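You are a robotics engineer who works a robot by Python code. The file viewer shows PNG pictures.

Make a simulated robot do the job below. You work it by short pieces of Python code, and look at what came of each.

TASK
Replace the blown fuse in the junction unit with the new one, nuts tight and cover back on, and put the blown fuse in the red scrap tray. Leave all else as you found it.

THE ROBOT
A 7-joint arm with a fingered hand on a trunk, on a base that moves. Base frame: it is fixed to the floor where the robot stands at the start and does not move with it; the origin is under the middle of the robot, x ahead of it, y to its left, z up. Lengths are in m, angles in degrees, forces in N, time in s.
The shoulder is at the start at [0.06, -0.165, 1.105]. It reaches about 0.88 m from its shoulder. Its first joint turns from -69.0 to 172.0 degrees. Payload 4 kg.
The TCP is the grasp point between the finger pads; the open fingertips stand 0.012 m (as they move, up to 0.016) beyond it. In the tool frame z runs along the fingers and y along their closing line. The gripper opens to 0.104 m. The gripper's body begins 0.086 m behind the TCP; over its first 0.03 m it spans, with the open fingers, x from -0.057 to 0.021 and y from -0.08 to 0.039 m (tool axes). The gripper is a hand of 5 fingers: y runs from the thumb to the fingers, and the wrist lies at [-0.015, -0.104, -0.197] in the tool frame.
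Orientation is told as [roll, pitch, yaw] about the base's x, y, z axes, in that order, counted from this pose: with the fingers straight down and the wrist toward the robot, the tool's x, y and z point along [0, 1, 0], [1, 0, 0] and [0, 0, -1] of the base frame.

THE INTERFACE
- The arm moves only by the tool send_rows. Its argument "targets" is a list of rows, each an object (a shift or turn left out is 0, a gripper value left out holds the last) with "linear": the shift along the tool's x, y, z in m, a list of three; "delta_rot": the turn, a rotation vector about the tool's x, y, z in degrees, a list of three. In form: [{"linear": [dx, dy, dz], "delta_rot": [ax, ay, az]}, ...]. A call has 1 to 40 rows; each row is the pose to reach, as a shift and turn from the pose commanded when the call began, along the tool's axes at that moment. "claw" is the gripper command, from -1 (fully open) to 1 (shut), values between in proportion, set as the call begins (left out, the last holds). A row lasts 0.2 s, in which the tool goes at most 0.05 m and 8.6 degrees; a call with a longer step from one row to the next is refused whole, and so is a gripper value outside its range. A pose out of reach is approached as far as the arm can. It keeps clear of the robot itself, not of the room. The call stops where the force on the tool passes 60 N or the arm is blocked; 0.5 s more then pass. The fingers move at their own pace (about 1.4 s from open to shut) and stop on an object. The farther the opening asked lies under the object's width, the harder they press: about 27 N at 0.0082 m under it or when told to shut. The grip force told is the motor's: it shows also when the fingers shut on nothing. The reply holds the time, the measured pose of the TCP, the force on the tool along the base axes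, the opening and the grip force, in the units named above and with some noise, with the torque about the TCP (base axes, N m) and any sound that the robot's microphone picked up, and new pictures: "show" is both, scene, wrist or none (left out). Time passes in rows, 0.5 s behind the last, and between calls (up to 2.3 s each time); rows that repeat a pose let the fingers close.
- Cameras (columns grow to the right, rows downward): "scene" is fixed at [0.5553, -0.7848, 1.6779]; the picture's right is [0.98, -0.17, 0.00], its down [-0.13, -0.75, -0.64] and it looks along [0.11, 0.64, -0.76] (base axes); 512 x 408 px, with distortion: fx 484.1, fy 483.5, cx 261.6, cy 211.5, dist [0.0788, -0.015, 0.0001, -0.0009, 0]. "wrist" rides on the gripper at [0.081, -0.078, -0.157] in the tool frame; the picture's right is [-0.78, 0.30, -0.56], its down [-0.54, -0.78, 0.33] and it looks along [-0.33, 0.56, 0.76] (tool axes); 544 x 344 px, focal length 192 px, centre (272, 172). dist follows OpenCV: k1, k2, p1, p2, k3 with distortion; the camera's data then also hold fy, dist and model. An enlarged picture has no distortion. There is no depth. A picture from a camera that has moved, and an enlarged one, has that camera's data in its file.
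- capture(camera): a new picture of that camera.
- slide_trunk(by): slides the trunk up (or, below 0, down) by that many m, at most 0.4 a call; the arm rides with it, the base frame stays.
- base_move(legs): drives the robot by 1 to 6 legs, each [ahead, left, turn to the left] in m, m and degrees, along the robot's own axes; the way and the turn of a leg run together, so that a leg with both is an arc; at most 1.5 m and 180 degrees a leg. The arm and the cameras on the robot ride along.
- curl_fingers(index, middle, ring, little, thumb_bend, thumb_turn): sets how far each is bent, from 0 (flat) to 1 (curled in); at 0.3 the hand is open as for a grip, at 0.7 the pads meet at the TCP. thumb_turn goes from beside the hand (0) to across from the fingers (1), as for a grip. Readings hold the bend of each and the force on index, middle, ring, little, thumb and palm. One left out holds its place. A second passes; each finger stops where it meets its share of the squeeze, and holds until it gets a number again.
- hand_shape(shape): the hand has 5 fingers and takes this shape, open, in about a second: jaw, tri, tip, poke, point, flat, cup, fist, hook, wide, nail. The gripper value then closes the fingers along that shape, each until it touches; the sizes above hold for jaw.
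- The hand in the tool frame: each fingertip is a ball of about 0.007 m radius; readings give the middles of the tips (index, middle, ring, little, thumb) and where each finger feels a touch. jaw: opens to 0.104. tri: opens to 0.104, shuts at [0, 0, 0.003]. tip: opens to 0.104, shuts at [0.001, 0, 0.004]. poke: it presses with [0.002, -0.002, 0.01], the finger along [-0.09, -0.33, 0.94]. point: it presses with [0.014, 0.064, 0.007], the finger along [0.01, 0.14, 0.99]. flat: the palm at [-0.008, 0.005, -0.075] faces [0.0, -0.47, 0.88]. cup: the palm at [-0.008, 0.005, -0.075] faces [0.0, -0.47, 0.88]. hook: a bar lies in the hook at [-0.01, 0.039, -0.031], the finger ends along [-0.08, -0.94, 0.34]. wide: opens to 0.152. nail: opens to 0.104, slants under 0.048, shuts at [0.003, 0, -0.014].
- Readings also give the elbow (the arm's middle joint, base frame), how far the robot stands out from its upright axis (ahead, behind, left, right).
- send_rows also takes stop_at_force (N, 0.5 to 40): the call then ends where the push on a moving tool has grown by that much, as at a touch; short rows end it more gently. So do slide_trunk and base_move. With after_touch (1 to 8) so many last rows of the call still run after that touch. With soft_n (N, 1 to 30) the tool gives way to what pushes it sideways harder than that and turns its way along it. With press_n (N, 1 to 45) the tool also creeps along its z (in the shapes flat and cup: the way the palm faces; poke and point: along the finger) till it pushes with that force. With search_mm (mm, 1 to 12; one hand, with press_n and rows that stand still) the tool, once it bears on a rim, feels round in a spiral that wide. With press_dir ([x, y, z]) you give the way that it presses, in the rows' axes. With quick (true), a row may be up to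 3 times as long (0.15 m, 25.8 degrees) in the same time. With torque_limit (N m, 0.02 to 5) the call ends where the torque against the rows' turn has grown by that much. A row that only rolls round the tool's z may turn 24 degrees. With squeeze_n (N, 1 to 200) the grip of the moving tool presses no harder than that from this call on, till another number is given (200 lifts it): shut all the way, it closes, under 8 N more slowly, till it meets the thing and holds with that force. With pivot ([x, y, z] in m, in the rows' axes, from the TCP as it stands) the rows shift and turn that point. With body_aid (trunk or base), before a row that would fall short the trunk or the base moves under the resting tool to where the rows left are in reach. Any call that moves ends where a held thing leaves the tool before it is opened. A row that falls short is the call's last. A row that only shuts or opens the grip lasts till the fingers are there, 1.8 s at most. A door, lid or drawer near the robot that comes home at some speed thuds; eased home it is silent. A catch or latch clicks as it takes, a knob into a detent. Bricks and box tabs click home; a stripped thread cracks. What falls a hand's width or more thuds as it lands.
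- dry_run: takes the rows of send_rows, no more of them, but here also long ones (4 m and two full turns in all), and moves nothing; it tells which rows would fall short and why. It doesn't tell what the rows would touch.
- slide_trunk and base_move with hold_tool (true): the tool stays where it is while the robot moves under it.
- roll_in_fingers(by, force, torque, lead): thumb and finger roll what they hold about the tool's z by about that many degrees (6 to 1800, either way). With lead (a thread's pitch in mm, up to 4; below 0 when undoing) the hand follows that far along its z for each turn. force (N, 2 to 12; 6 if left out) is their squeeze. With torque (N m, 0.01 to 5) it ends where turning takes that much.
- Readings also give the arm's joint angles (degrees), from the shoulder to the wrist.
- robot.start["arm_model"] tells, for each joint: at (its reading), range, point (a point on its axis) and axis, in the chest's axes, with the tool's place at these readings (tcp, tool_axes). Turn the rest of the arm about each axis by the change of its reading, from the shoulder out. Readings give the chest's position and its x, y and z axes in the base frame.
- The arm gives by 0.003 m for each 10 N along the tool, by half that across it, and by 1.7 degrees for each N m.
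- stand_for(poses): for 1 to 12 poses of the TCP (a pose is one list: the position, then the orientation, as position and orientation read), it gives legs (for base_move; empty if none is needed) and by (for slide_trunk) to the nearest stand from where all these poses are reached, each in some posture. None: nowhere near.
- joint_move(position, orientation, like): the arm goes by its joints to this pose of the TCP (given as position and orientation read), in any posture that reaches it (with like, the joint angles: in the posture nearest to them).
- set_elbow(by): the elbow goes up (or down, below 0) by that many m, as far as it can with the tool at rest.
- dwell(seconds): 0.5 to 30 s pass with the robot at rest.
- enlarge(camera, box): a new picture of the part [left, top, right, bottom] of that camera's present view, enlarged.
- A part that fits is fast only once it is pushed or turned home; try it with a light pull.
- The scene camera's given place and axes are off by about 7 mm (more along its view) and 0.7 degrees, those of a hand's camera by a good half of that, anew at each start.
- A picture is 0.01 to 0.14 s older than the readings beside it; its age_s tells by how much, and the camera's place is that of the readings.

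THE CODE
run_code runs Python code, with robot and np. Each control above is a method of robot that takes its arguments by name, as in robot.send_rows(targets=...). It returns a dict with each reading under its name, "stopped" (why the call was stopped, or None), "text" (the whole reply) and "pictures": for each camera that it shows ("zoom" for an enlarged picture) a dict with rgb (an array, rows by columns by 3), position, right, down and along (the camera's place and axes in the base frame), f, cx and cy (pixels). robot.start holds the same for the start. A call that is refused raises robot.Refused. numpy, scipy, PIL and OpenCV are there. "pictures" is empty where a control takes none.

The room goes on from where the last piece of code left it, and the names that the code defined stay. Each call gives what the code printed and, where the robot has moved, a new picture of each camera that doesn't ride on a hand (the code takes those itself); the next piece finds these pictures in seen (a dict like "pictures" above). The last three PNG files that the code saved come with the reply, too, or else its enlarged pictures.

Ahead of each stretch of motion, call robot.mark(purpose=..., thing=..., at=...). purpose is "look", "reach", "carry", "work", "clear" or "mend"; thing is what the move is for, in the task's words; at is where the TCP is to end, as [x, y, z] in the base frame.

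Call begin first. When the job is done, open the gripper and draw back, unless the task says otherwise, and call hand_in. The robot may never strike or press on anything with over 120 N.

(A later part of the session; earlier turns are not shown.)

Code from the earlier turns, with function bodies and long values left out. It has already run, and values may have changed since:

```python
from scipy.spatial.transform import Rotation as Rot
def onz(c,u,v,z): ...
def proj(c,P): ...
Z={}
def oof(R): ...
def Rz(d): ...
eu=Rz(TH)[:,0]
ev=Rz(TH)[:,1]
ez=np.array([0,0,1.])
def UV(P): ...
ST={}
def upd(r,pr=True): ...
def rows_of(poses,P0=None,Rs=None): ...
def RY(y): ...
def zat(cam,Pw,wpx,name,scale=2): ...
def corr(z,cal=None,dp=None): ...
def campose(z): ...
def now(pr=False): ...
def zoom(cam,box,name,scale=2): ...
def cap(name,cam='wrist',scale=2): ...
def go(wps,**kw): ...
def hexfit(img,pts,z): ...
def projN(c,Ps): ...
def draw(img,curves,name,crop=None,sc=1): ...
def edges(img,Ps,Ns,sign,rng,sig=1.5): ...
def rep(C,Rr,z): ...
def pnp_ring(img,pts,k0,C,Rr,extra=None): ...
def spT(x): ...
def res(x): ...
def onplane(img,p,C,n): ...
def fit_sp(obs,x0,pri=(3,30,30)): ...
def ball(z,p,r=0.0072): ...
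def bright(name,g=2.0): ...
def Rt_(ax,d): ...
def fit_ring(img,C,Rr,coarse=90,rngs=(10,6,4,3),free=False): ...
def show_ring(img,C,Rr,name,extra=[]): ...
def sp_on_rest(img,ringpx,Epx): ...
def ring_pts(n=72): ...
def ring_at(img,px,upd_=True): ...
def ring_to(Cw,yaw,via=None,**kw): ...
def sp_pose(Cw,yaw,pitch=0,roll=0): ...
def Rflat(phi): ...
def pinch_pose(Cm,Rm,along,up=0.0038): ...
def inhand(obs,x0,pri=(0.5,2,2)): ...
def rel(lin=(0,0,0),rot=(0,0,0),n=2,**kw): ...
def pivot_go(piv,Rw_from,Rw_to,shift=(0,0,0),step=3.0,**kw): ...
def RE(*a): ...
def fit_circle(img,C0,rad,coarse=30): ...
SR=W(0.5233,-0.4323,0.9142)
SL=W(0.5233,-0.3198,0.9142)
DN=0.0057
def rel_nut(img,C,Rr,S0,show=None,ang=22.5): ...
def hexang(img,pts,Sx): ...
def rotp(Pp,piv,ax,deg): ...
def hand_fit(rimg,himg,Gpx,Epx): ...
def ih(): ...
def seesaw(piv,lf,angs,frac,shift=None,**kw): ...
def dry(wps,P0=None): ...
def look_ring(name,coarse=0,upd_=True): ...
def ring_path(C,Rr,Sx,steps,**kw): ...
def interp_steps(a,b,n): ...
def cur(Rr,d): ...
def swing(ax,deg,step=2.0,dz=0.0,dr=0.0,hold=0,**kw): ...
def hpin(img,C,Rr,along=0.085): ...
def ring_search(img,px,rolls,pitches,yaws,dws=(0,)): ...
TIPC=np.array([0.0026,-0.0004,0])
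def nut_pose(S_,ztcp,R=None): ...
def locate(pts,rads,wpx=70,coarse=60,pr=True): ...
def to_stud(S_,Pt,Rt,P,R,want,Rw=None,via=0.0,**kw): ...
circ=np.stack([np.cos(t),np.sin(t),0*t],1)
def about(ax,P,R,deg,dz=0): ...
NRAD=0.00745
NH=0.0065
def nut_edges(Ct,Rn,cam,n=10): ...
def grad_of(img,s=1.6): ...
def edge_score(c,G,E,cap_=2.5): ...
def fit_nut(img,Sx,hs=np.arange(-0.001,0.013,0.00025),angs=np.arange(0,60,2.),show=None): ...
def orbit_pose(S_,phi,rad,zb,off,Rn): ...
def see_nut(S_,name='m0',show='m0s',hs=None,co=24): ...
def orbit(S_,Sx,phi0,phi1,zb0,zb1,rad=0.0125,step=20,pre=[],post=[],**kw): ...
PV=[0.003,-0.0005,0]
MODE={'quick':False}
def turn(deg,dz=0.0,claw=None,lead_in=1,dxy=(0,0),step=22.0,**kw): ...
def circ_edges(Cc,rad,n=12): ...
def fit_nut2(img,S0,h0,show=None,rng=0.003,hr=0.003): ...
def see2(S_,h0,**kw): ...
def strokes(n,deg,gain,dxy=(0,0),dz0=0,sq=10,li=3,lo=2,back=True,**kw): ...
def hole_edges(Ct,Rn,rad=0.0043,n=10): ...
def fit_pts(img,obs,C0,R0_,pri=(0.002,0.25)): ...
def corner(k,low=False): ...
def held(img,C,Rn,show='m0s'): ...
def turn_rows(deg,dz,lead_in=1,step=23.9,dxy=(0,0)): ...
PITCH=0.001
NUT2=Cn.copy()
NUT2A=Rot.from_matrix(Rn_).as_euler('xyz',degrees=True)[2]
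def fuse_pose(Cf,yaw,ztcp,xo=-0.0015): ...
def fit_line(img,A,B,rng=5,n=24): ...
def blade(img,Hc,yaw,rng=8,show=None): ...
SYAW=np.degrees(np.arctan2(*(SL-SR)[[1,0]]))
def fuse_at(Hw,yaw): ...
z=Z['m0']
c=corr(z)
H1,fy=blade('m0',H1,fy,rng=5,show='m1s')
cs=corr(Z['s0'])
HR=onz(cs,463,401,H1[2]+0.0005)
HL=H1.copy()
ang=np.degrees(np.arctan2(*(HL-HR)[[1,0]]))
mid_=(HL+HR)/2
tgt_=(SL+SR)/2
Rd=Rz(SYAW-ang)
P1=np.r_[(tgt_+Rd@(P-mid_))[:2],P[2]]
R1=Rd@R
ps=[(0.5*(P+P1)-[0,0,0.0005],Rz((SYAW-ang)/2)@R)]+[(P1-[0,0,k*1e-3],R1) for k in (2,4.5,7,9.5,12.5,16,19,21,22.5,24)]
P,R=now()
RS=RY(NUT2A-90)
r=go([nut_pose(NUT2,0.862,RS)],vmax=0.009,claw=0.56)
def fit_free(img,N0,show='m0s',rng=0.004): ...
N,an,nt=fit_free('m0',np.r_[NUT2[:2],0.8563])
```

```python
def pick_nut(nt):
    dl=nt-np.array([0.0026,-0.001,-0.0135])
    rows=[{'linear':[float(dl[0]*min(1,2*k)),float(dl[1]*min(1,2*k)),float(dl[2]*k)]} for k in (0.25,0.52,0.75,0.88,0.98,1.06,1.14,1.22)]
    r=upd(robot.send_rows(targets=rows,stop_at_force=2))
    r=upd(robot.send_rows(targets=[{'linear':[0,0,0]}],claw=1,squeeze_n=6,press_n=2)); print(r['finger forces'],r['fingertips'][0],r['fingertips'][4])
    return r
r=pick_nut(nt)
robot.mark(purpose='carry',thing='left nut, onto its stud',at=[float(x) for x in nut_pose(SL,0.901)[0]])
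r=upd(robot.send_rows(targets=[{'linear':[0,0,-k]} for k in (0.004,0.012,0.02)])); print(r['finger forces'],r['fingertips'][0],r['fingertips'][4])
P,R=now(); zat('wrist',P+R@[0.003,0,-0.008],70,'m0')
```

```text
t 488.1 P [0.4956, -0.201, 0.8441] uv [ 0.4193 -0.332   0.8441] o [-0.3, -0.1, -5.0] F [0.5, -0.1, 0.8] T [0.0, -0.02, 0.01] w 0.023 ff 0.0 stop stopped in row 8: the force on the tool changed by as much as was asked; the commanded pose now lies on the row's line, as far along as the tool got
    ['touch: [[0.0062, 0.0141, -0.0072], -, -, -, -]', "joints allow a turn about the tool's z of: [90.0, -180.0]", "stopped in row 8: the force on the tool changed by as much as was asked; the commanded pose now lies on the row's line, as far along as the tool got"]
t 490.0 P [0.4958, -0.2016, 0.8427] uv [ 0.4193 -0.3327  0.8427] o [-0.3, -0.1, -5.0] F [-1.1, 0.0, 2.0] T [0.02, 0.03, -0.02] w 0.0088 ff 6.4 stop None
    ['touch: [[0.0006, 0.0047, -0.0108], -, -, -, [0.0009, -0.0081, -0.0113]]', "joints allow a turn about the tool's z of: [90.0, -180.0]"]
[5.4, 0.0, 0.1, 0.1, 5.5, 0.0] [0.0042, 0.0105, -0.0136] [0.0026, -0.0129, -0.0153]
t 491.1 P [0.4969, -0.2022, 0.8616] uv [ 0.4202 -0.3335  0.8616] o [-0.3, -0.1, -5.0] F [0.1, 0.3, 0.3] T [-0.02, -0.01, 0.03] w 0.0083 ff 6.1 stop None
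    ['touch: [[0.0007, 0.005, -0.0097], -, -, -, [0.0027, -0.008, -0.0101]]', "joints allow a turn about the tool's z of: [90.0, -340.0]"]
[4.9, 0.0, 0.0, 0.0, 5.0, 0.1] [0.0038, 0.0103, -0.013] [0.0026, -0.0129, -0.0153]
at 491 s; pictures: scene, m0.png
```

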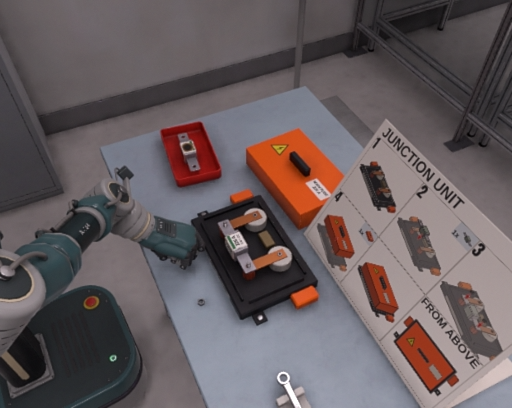

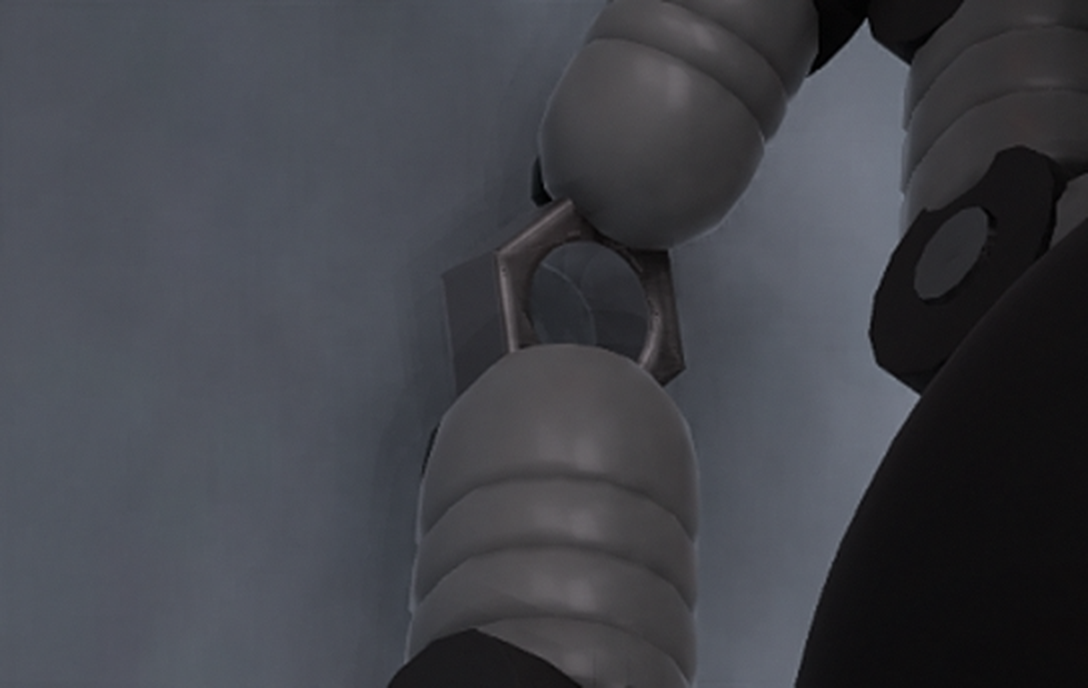

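```python
z=Z['m0']; C0_=z['P']+z['R']@[0.0025,-0.0012,-0.013]
Cn,Rn_=fit_pts('m0',[(corner(0),(496,251)),(corner(5),(570,198)),(corner(4),(669,252)),(corner(3),(685,369)),(corner(0,True),(443,274)),([0,0,0],(590,309))],C0_,RE(0,0,85),pri=(0.001,0.15))
held('m0',Cn,Rn_,'m1s')
NH_={'c':z['R'].T@(Cn-z['P']),'R':z['R'].T@Rn_}
R45=RY(45); P,R=now()
Ph=SL+[0,0,NH+0.011]-R45@NH_['c']
w=[(P+[0,0,0.05],RY(5)),(Ph+[0,0,0.014]-eu*0.035,RY(35)),(Ph,R45)]
r=go(w,vmax=0.028,wmax=7); print(r['finger forces'],r['joint angles'],r['elbow'])
P,R=now(); zat('wrist',P+R@[0.003,0,-0.002],70,'m0')
```

```text
res [-0.8 -0.   2.3 -2.4 -0.6  0.1 -0.1  0.1 -1.   1.4  0.4  0.9]
nut top in tool [ 0.0028 -0.0011 -0.0116] axis in tool [ 0.04 -0.   -1.  ] rpy [-0.3  2.7 84. ]
t 493.4 P [0.5922, -0.1591, 0.9184] uv [ 0.5237 -0.3189  0.9184] o [0.1, -0.1, 45.4] F [0.2, 0.9, -0.7] T [0.02, 0.01, 0.02] w 0.0075 ff 5.7 stop None
    ['touch: [[-0.0003, 0.0048, -0.0079], -, -, -, [-0.001, -0.0083, -0.0076]]', "joints allow a turn about the tool's z of: [90.0, -180.0]"]
    err mm [-2.5  2.2 -1.7] q [-3.7, 77.8, -11.7, 116.6, 69.2, -45.0, 4.5]
    settled err mm [-2.9  2.4 -0.9] [0.17 0.12 0.08]
[4.7, 0.0, 0.0, 0.1, 4.9, 0.0] [-3.7, 77.8, -11.7, 116.6, 69.2, -45.0, 4.5] [0.3082, -0.465, 1.17]
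at 493 s; pictures: scene, m1s.png, m0.png
```

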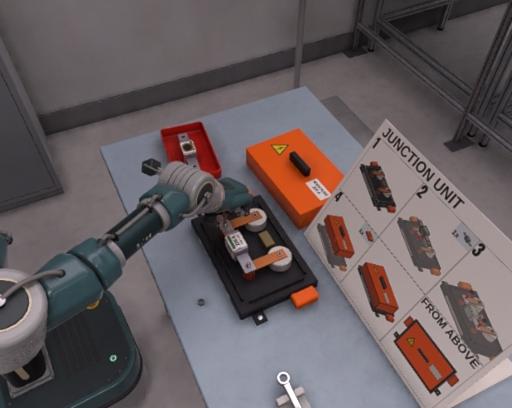

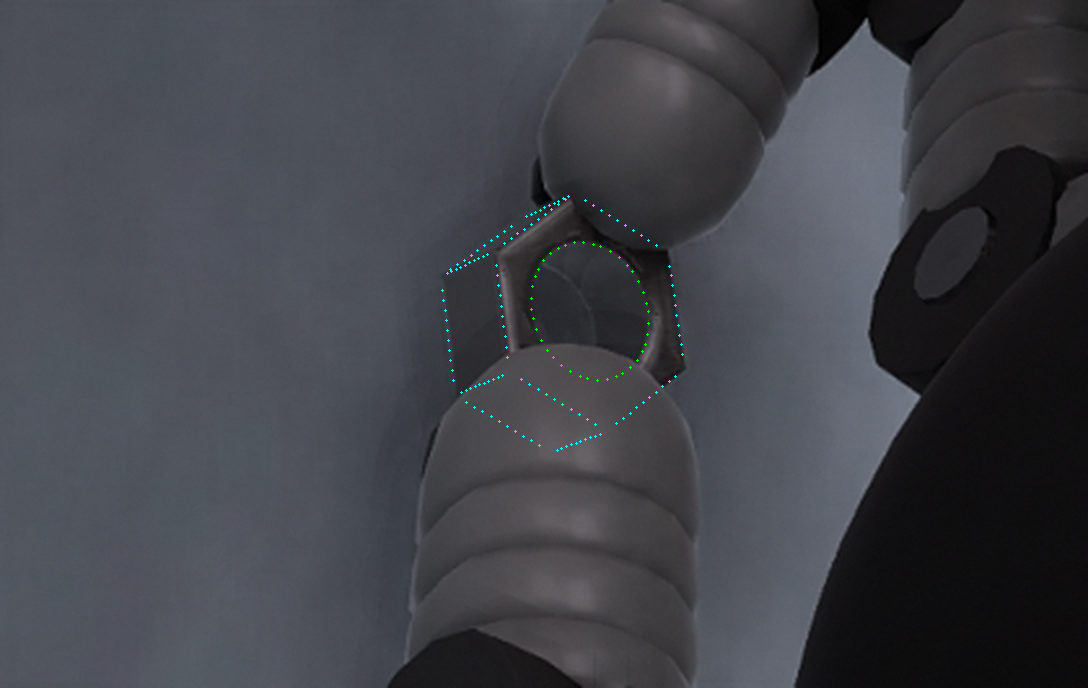

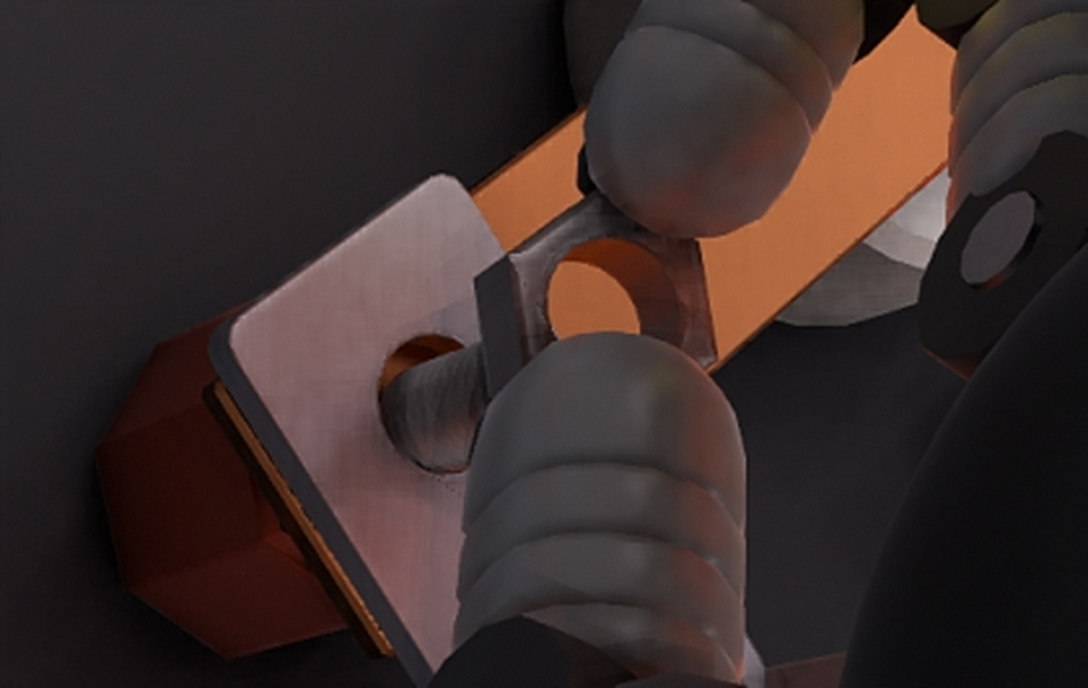

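```python
z=Z['m0']; c=corr(z); C0_=z['P']+z['R']@[0.0025,-0.0012,-0.009]
Cn,Rn_=fit_pts('m0',[(corner(0),(509,253)),(corner(5),(598,193)),(corner(4),(697,238)),(corner(3),(718,362)),(corner(0,True),(474,279)),([0,0,0],(618,303))],C0_,RE(0,10,135),pri=(0.001,0.2))
print('nut top in tool',(z['R'].T@(Cn-z['P'])).round(4),'rpy',Rot.from_matrix(Rn_).as_euler('xyz',degrees=True).round(1),'bottom centre',UV(Cn-Rn_[:,2]*NH))
def stud_curves(Sx):
    return [(np.concatenate([Sx-[0,0,h_]+0.0037*circ for h_ in (0.002,0.0135)]),'yellow'),(Sx+0.003*circ,'lime')]
draw('m0',stud_curves(SL)+[(np.concatenate(nut_edges(Cn,Rn_,c['position'])),'cyan'),(np.concatenate(hole_edges(Cn,Rn_)),'red'),(np.concatenate(hole_edges(Cn-Rn_[:,2]*NH,Rn_)),'red')],'m0s',crop=np.array([340,170,760,500]),sc=2.5)
cap('w0'); zat('scene',SL,50,'s0')
```

```text
res [ 1.   0.1 -0.5 -1.6  0.7  2.   0.  -2.   0.1  0.1 -1.4  1.5]
nut top in tool [ 0.0027 -0.0012 -0.0093] rpy [ -3.9  10.8 135.1] bottom centre [ 0.5221 -0.3176  0.922 ]
at 493 s; pictures: m0s.png, w0.png, s0.png
```

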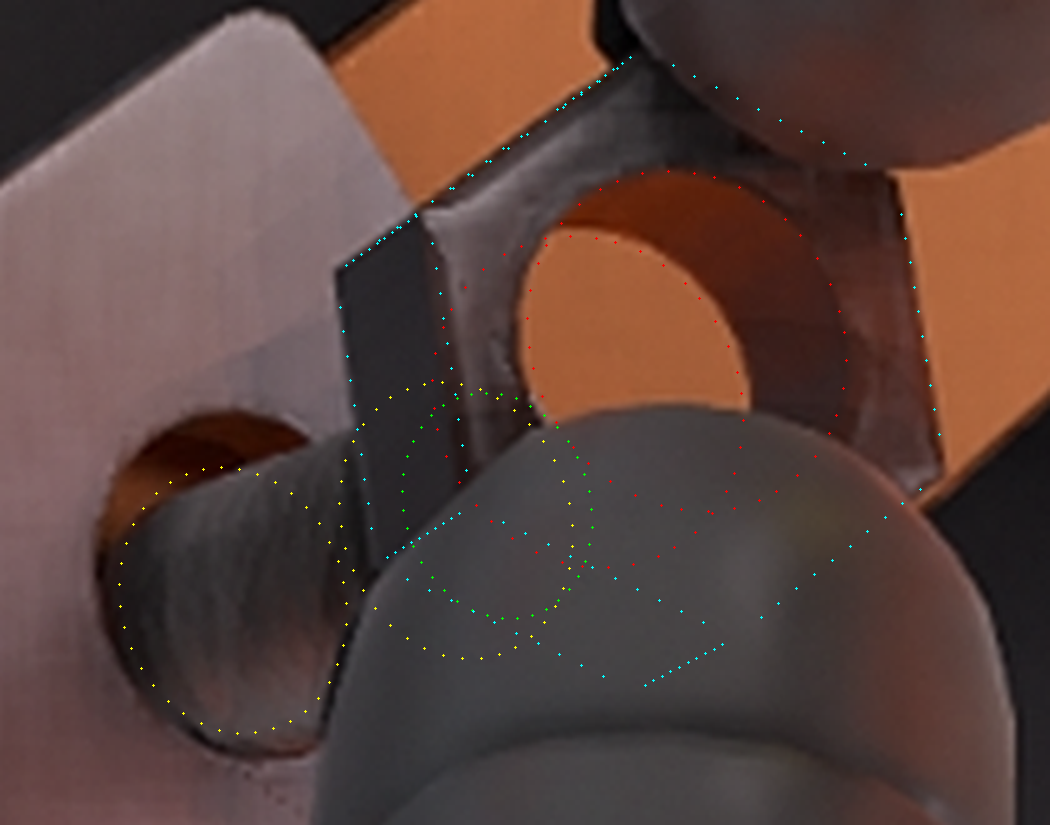

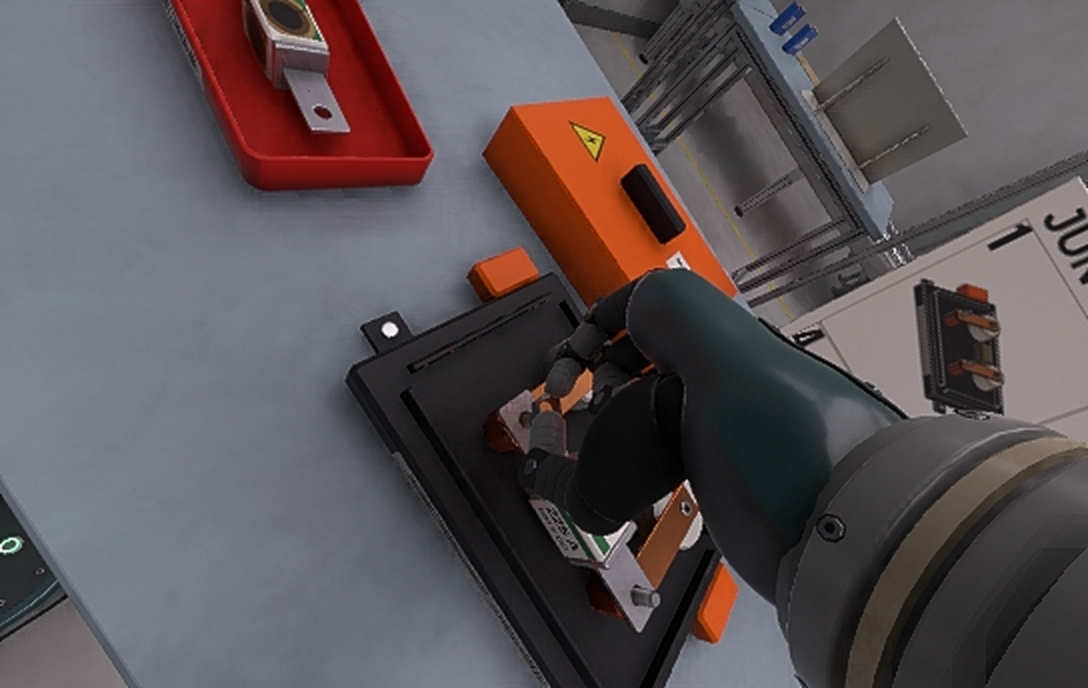

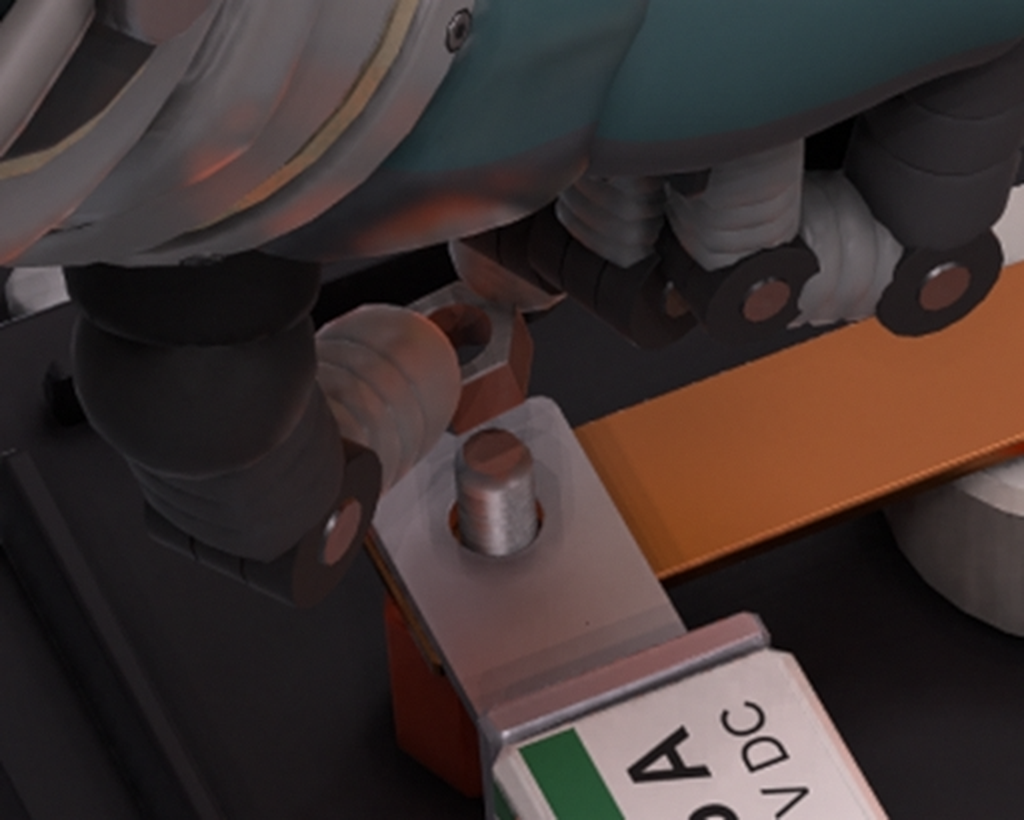

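```python
print(now())
print(Cn,Rn_)
```

```text
(array([ 0.5919, -0.1588,  0.9191]), array([[-0.7081,  0.7061, -0.0021],
       [ 0.7061,  0.7081,  0.003 ],
       [ 0.0036,  0.0006, -1.    ]]))
[ 0.5891 -0.1578  0.9284] [[-0.6962 -0.6951 -0.1795]
 [ 0.6932 -0.7159  0.0835]
 [-0.1865 -0.0663  0.9802]]
at 493 s; pictures: none, as the robot has not moved
```

```python
print(PV,TIPC,PITCH,NH,NRAD,DN)
zat('wrist',SL+[0,0,0.004],70,'m0');
zat('scene',SL+[0,0,0.004],50,'s0');
```

```text
[0.003, -0.0005, 0] [ 0.0026 -0.0004  0.    ] 0.001 0.0065 0.00745 0.0057
at 493 s; pictures: m0.png, s0.png
```

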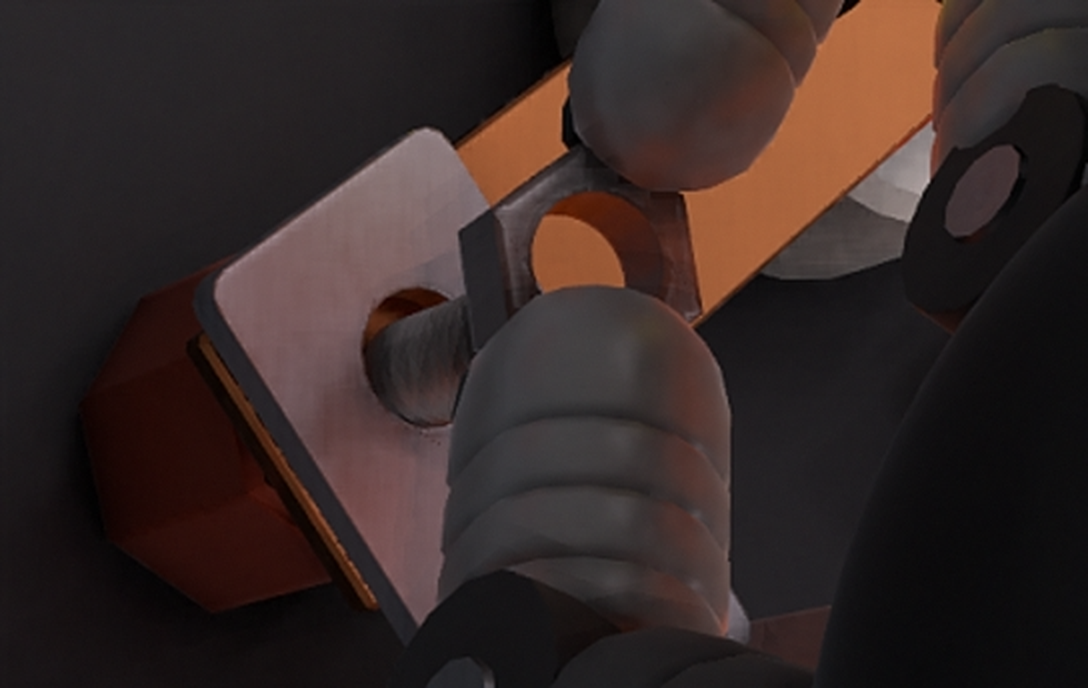

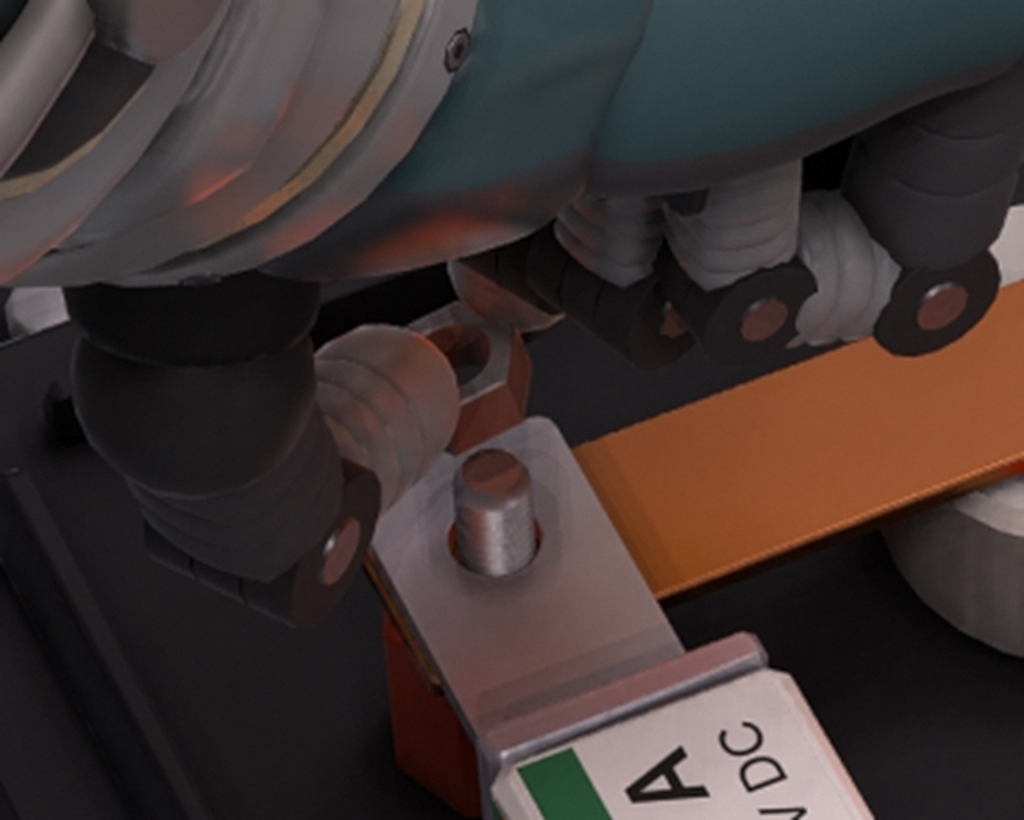

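```python
print(MODE)
z=Z['m0']
draw('m0',[(np.concatenate(nut_edges(Cn,Rn_,corr(z)['position'])),'cyan'),(np.concatenate(hole_edges(Cn,Rn_)),'lime'),(np.concatenate(hole_edges(Cn-Rn_[:,2]*NH,Rn_)),'red')]+stud_curves(SL),'m0s')
z=Z['s0']
draw('s0',[(np.concatenate(nut_edges(Cn,Rn_,corr(z)['position'])),'cyan'),(np.concatenate(hole_edges(Cn,Rn_)),'lime')]+stud_curves(SL),'s0s')
```

```text
{'quick': False}
at 493 s; pictures: m0s.png, s0s.png
```

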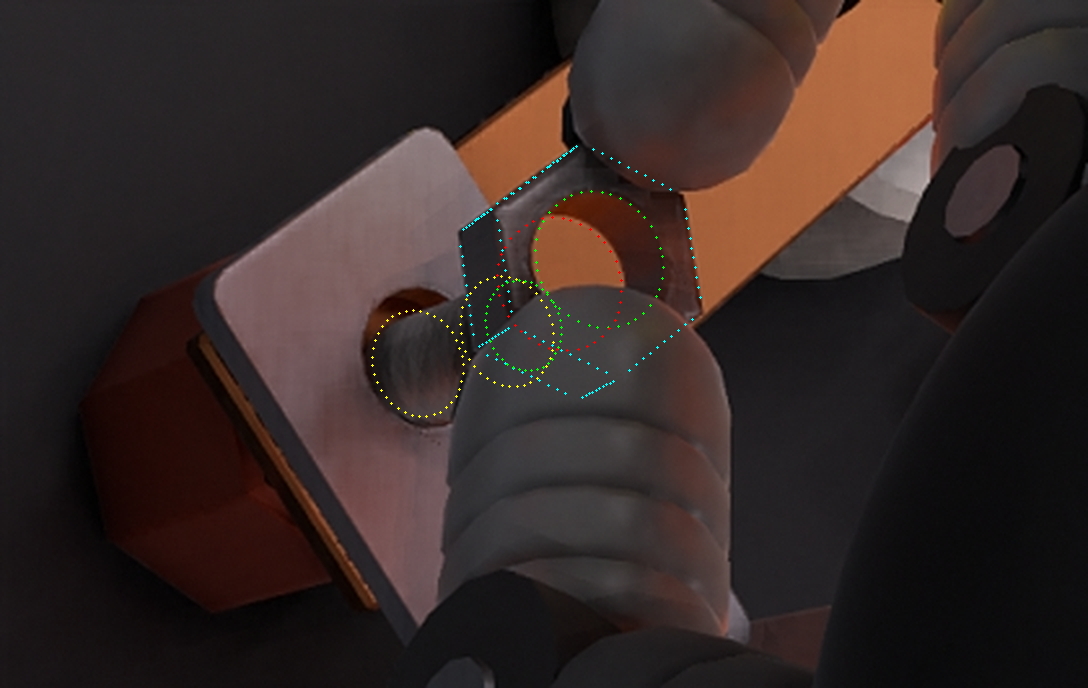

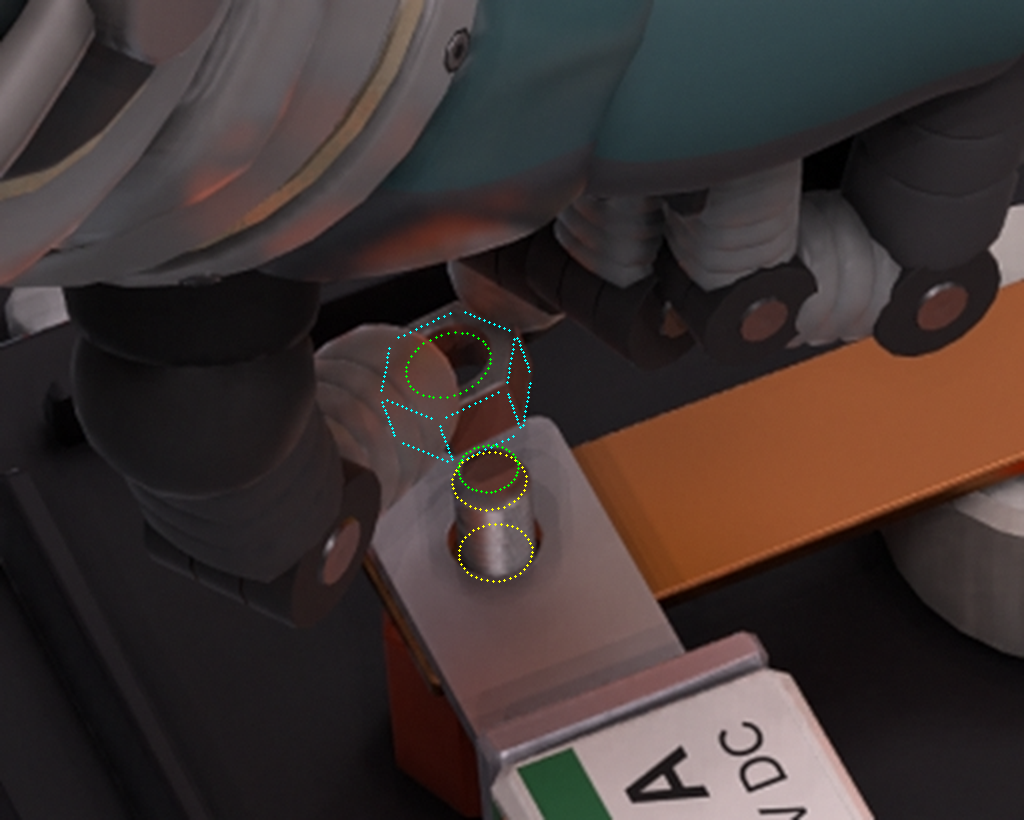

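```python
print(ST['r']['fingertips'])
z=Z['m0']; NT=z['R'].T@(Cn-z['P']); NR=z['R'].T@Rn_
def level_pose(Ctop,P,R,NT,NR):
    ax=R@NR[:,2]; v=np.cross(ax,ez); Rd=Rot.from_rotvec(v/np.linalg.norm(v)*np.arcsin(np.linalg.norm(v))).as_matrix()
    Rh=Rd@R; return Ctop-Rh@NT,Rh
P,R=now()
Pt,Rt=level_pose(SL+[0,0,NH+0.0025],P,R,NT,NR)
print(Pt,oof(Rt))
robot.mark(purpose='carry',thing='left nut',at=[float(x) for x in Pt-[0,0,0.0095]])
go([(Pt,Rt)],vmax=0.004,wmax=4,stop_at_force=3)
z=zat('wrist',SL+[0,0,0.004],70,'m0'); z=Z['m0']
Cn=z['P']+z['R']@NT; Rn_=z['R']@NR
draw('m0',[(np.concatenate(nut_edges(Cn,Rn_,corr(z)['position'])),'cyan'),(np.concatenate(hole_edges(Cn,Rn_)),'lime')]+stud_curves(SL),'m0s')
zat('scene',SL+[0,0,0.004],50,'s0'); z=Z['s0']
draw('s0',[(np.concatenate(nut_edges(Cn,Rn_,corr(z)['position'])),'cyan')]+stud_curves(SL),'s0s')
print(UV(Cn-Rn_[:,2]*NH),UV(SL))
```

```text
[[0.0041, 0.0103, -0.0151], [-0.0091, -0.0022, -0.0586], [-0.0247, -0.0051, -0.0652], [-0.0372, -0.0056, -0.0704], [0.0027, -0.0141, -0.0148]]
[ 0.5931 -0.1603  0.9135] [10.9537  3.8392 45.4364]
t 494.9 P [0.5946, -0.16, 0.9129] uv [ 0.5258 -0.3205  0.9129] o [11.0, 3.9, 45.7] F [0.5, 0.2, 0.1] T [0.0, 0.01, -0.01] w 0.0075 ff 6.4 stop None
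    ['touch: [[-0.0001, 0.0052, -0.0085], -, -, -, [-0.001, -0.0082, -0.0077]]', "joints allow a turn about the tool's z of: [160.0, -170.0]"]
    err mm [ 1.5  0.3 -0.6] q [4.1, 72.9, -14.5, 107.7, 84.6, -53.8, -5.8]
    settled err mm [ 2.   0.3 -0.6] [-0.03  0.27  0.1 ]
[ 0.5253 -0.3201  0.9161] [ 0.5233 -0.3198  0.9142]
at 495 s; pictures: scene, m0s.png, s0.png, s0s.png
```

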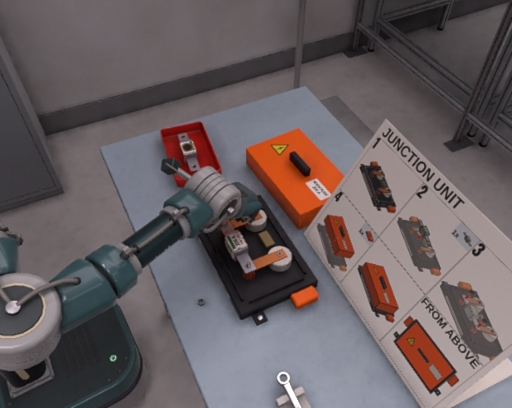

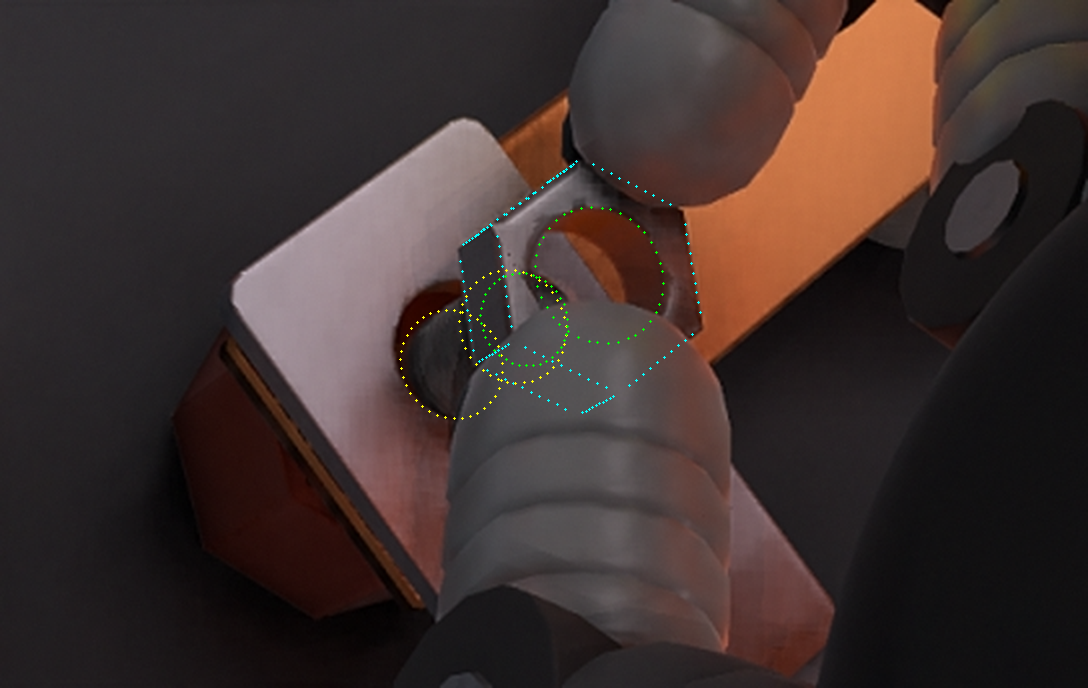

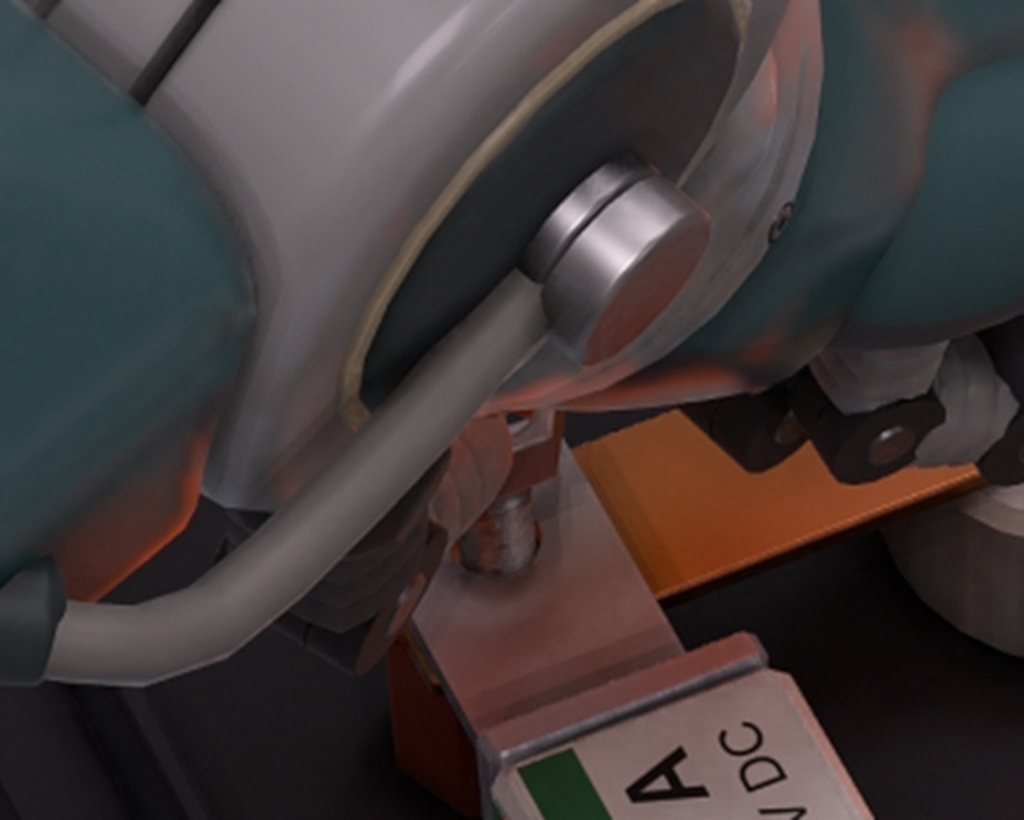

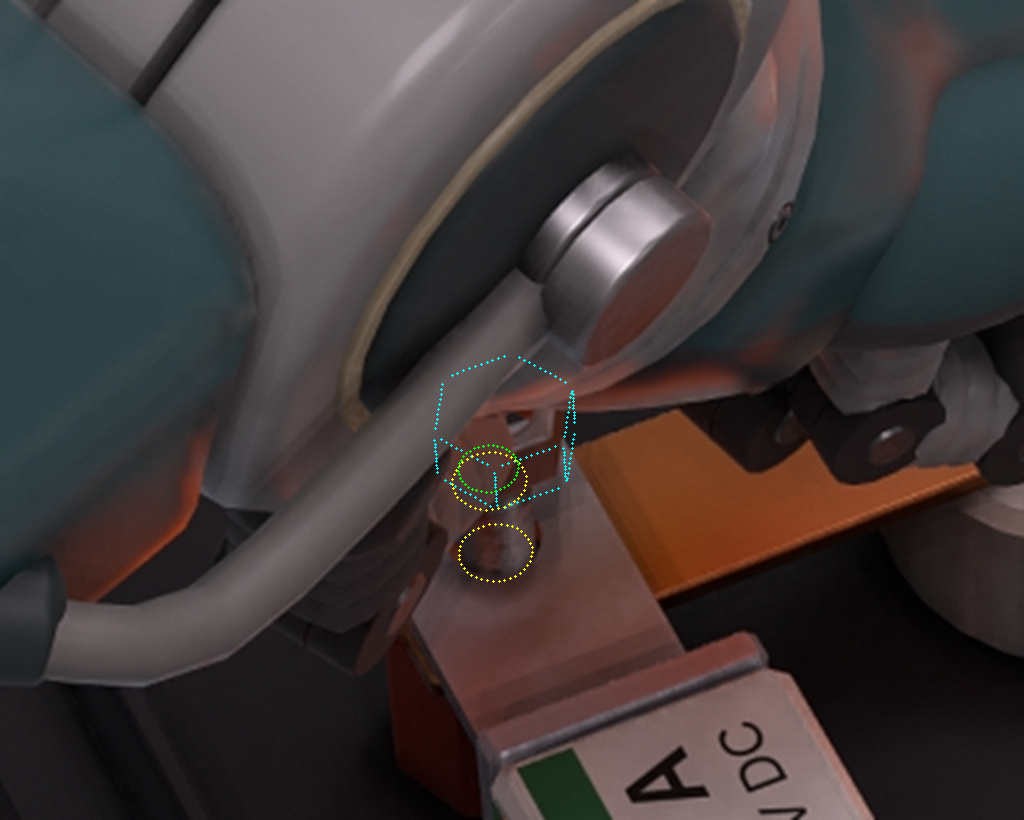

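```python
P,R=now()
d=-0.0012*eu+0.0002*ev
ps=[(P+d*min(1,k*1.0)-ez*h,R) for k,h in ((0.7,0.0002),(1,0.0008),(1,0.002),(1,0.0035),(1,0.005),(1,0.0065),(1,0.0078),(1,0.0088),(1,0.0096),(1,0.0103))]
r=upd(robot.send_rows(targets=rows_of(ps),stop_at_force=1.5)); print(r['finger forces'],r['fingertips'][0],r['fingertips'][4])
z=zat('wrist',SL+[0,0,0.0],70,'m0'); z=Z['m0']
Cn=z['P']+z['R']@NT; Rn_=z['R']@NR
draw('m0',[(np.concatenate(nut_edges(Cn,Rn_,corr(z)['position'])),'cyan'),(np.concatenate(hole_edges(Cn,Rn_)),'lime')]+stud_curves(SL),'m0s')
print(UV(Cn),UV(SL))
```

```text
t 497.2 P [0.5954, -0.1605, 0.9035] uv [ 0.5264 -0.3212  0.9035] o [11.0, 3.9, 45.7] F [-0.7, 0.1, 0.0] T [-0.01, 0.02, 0.04] w 0.0078 ff 5.7 stop None
    ['touch: [[0.0006, 0.0047, -0.0089], -, -, -, [-0.0001, -0.0078, -0.0086]]', "joints allow a turn about the tool's z of: [160.0, -170.0]"]
[5.5, 0.0, 0.0, 0.0, 5.5, 0.0] [0.003, 0.0098, -0.0135] [0.0036, -0.0131, -0.0151]
[ 0.5249 -0.3207  0.9129] [ 0.5233 -0.3198  0.9142]
at 497 s; pictures: scene, m0.png, m0s.png
```

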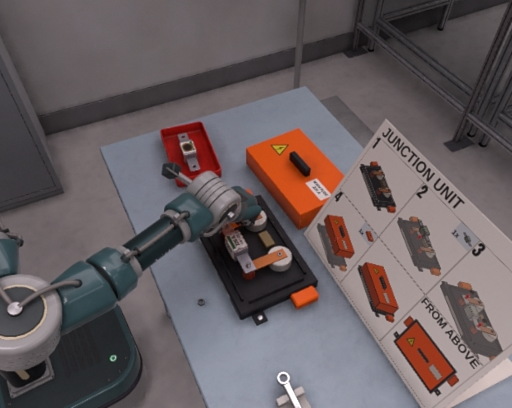

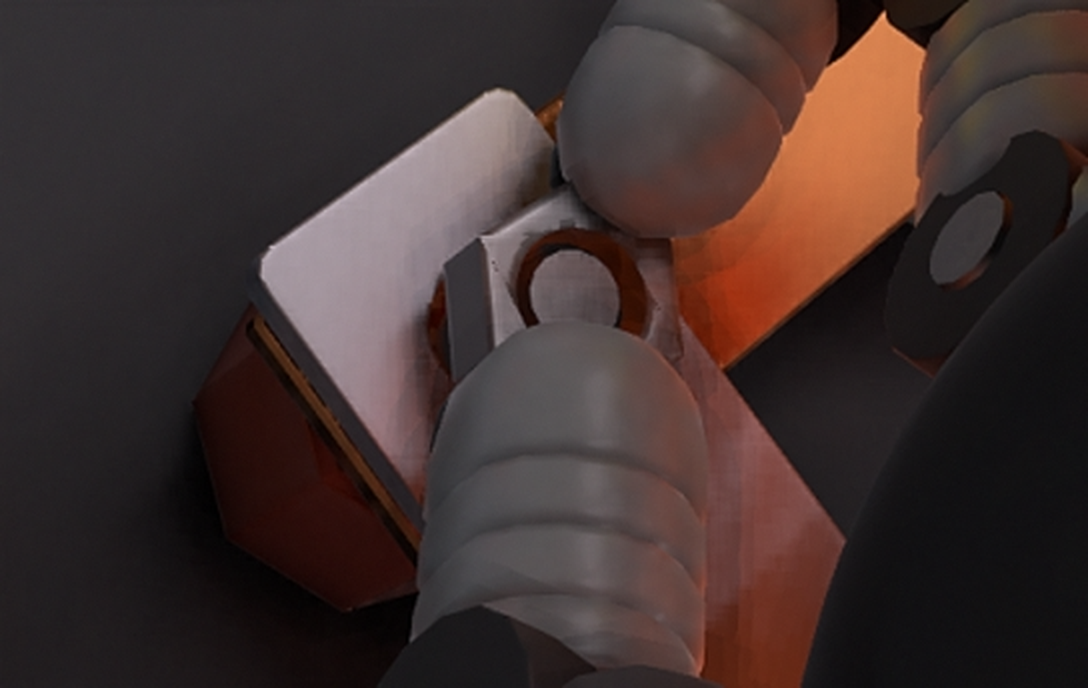

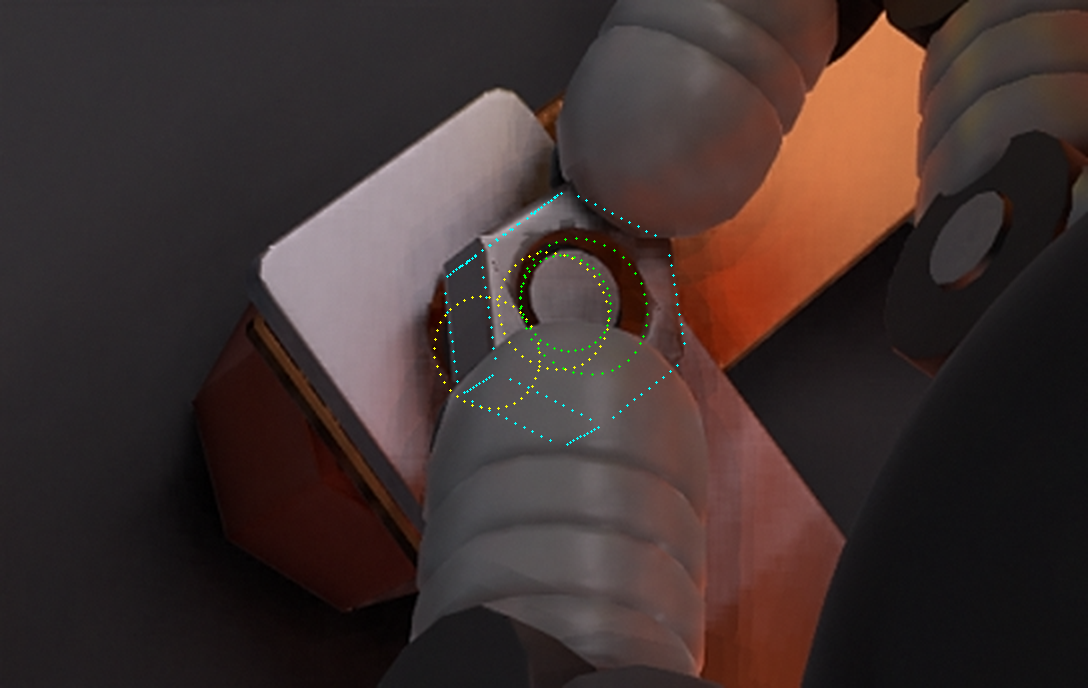

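```python
P,R=now()
def turn_vert(deg,piv_t,shift=(0,0,0),step=8.2,Rend=None,**kw):
    P,R=now(); Re=Rz(deg)@R if Rend is None else Rend
    rv=Rot.from_matrix(R.T@Re).as_rotvec(degrees=True)
    n=int(np.ceil(np.linalg.norm(rv)/step)); rows=[{'linear':[float(x) for x in R.T@np.array(shift)*i/n],'delta_rot':[float(x) for x in rv*i/n]} for i in range(1,n+1)]
    lead=kw.pop('lead',0); rows=[{'linear':[0,0,0]}]*lead+rows
    r=upd(robot.send_rows(targets=rows,pivot=[float(x) for x in piv_t],**kw)); print(r['finger forces'],r['fingertips'][0],r['fingertips'][4]); return r
robot.mark(purpose='work',thing='left nut',at=[float(x) for x in P-[0,0,0.001]])
r=turn_vert(-66,NT+[0.0005,0,0],press_n=2,press_dir=[float(x) for x in R.T@-ez],lead=3,torque_limit=0.3)
z=zat('wrist',SL+[0,0,0.0],70,'m0'); z=Z['m0']
Cn=z['P']+z['R']@NT; Rn_=z['R']@NR
draw('m0',[(np.concatenate(nut_edges(Cn,Rn_,corr(z)['position'])),'cyan'),(np.concatenate(hole_edges(Cn,Rn_)),'lime')]+stud_curves(SL),'m0s')
print(UV(Cn),UV(SL))
```

```text
t 500.0 P [0.5925, -0.1626, 0.9024] uv [ 0.523  -0.3224  0.9024] o [11.3, 3.5, -20.3] F [-2.5, -1.6, 1.1] T [-0.02, 0.0, 0.03] w 0.008 ff 6.1 stop None
    ['touch: [[0.0017, 0.0056, -0.0078], -, -, -, [0.0032, -0.0078, -0.0093]]', "joints allow a turn about the tool's z of: [90.0, -50.0]"]
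[5.3, 0.0, 0.1, 0.0, 7.4, 0.0] [0.0024, 0.0113, -0.013] [0.0034, -0.0131, -0.016]
[ 0.5223 -0.3208  0.9124] [ 0.5233 -0.3198  0.9142]
at 500 s; pictures: scene, m0.png, m0s.png
```

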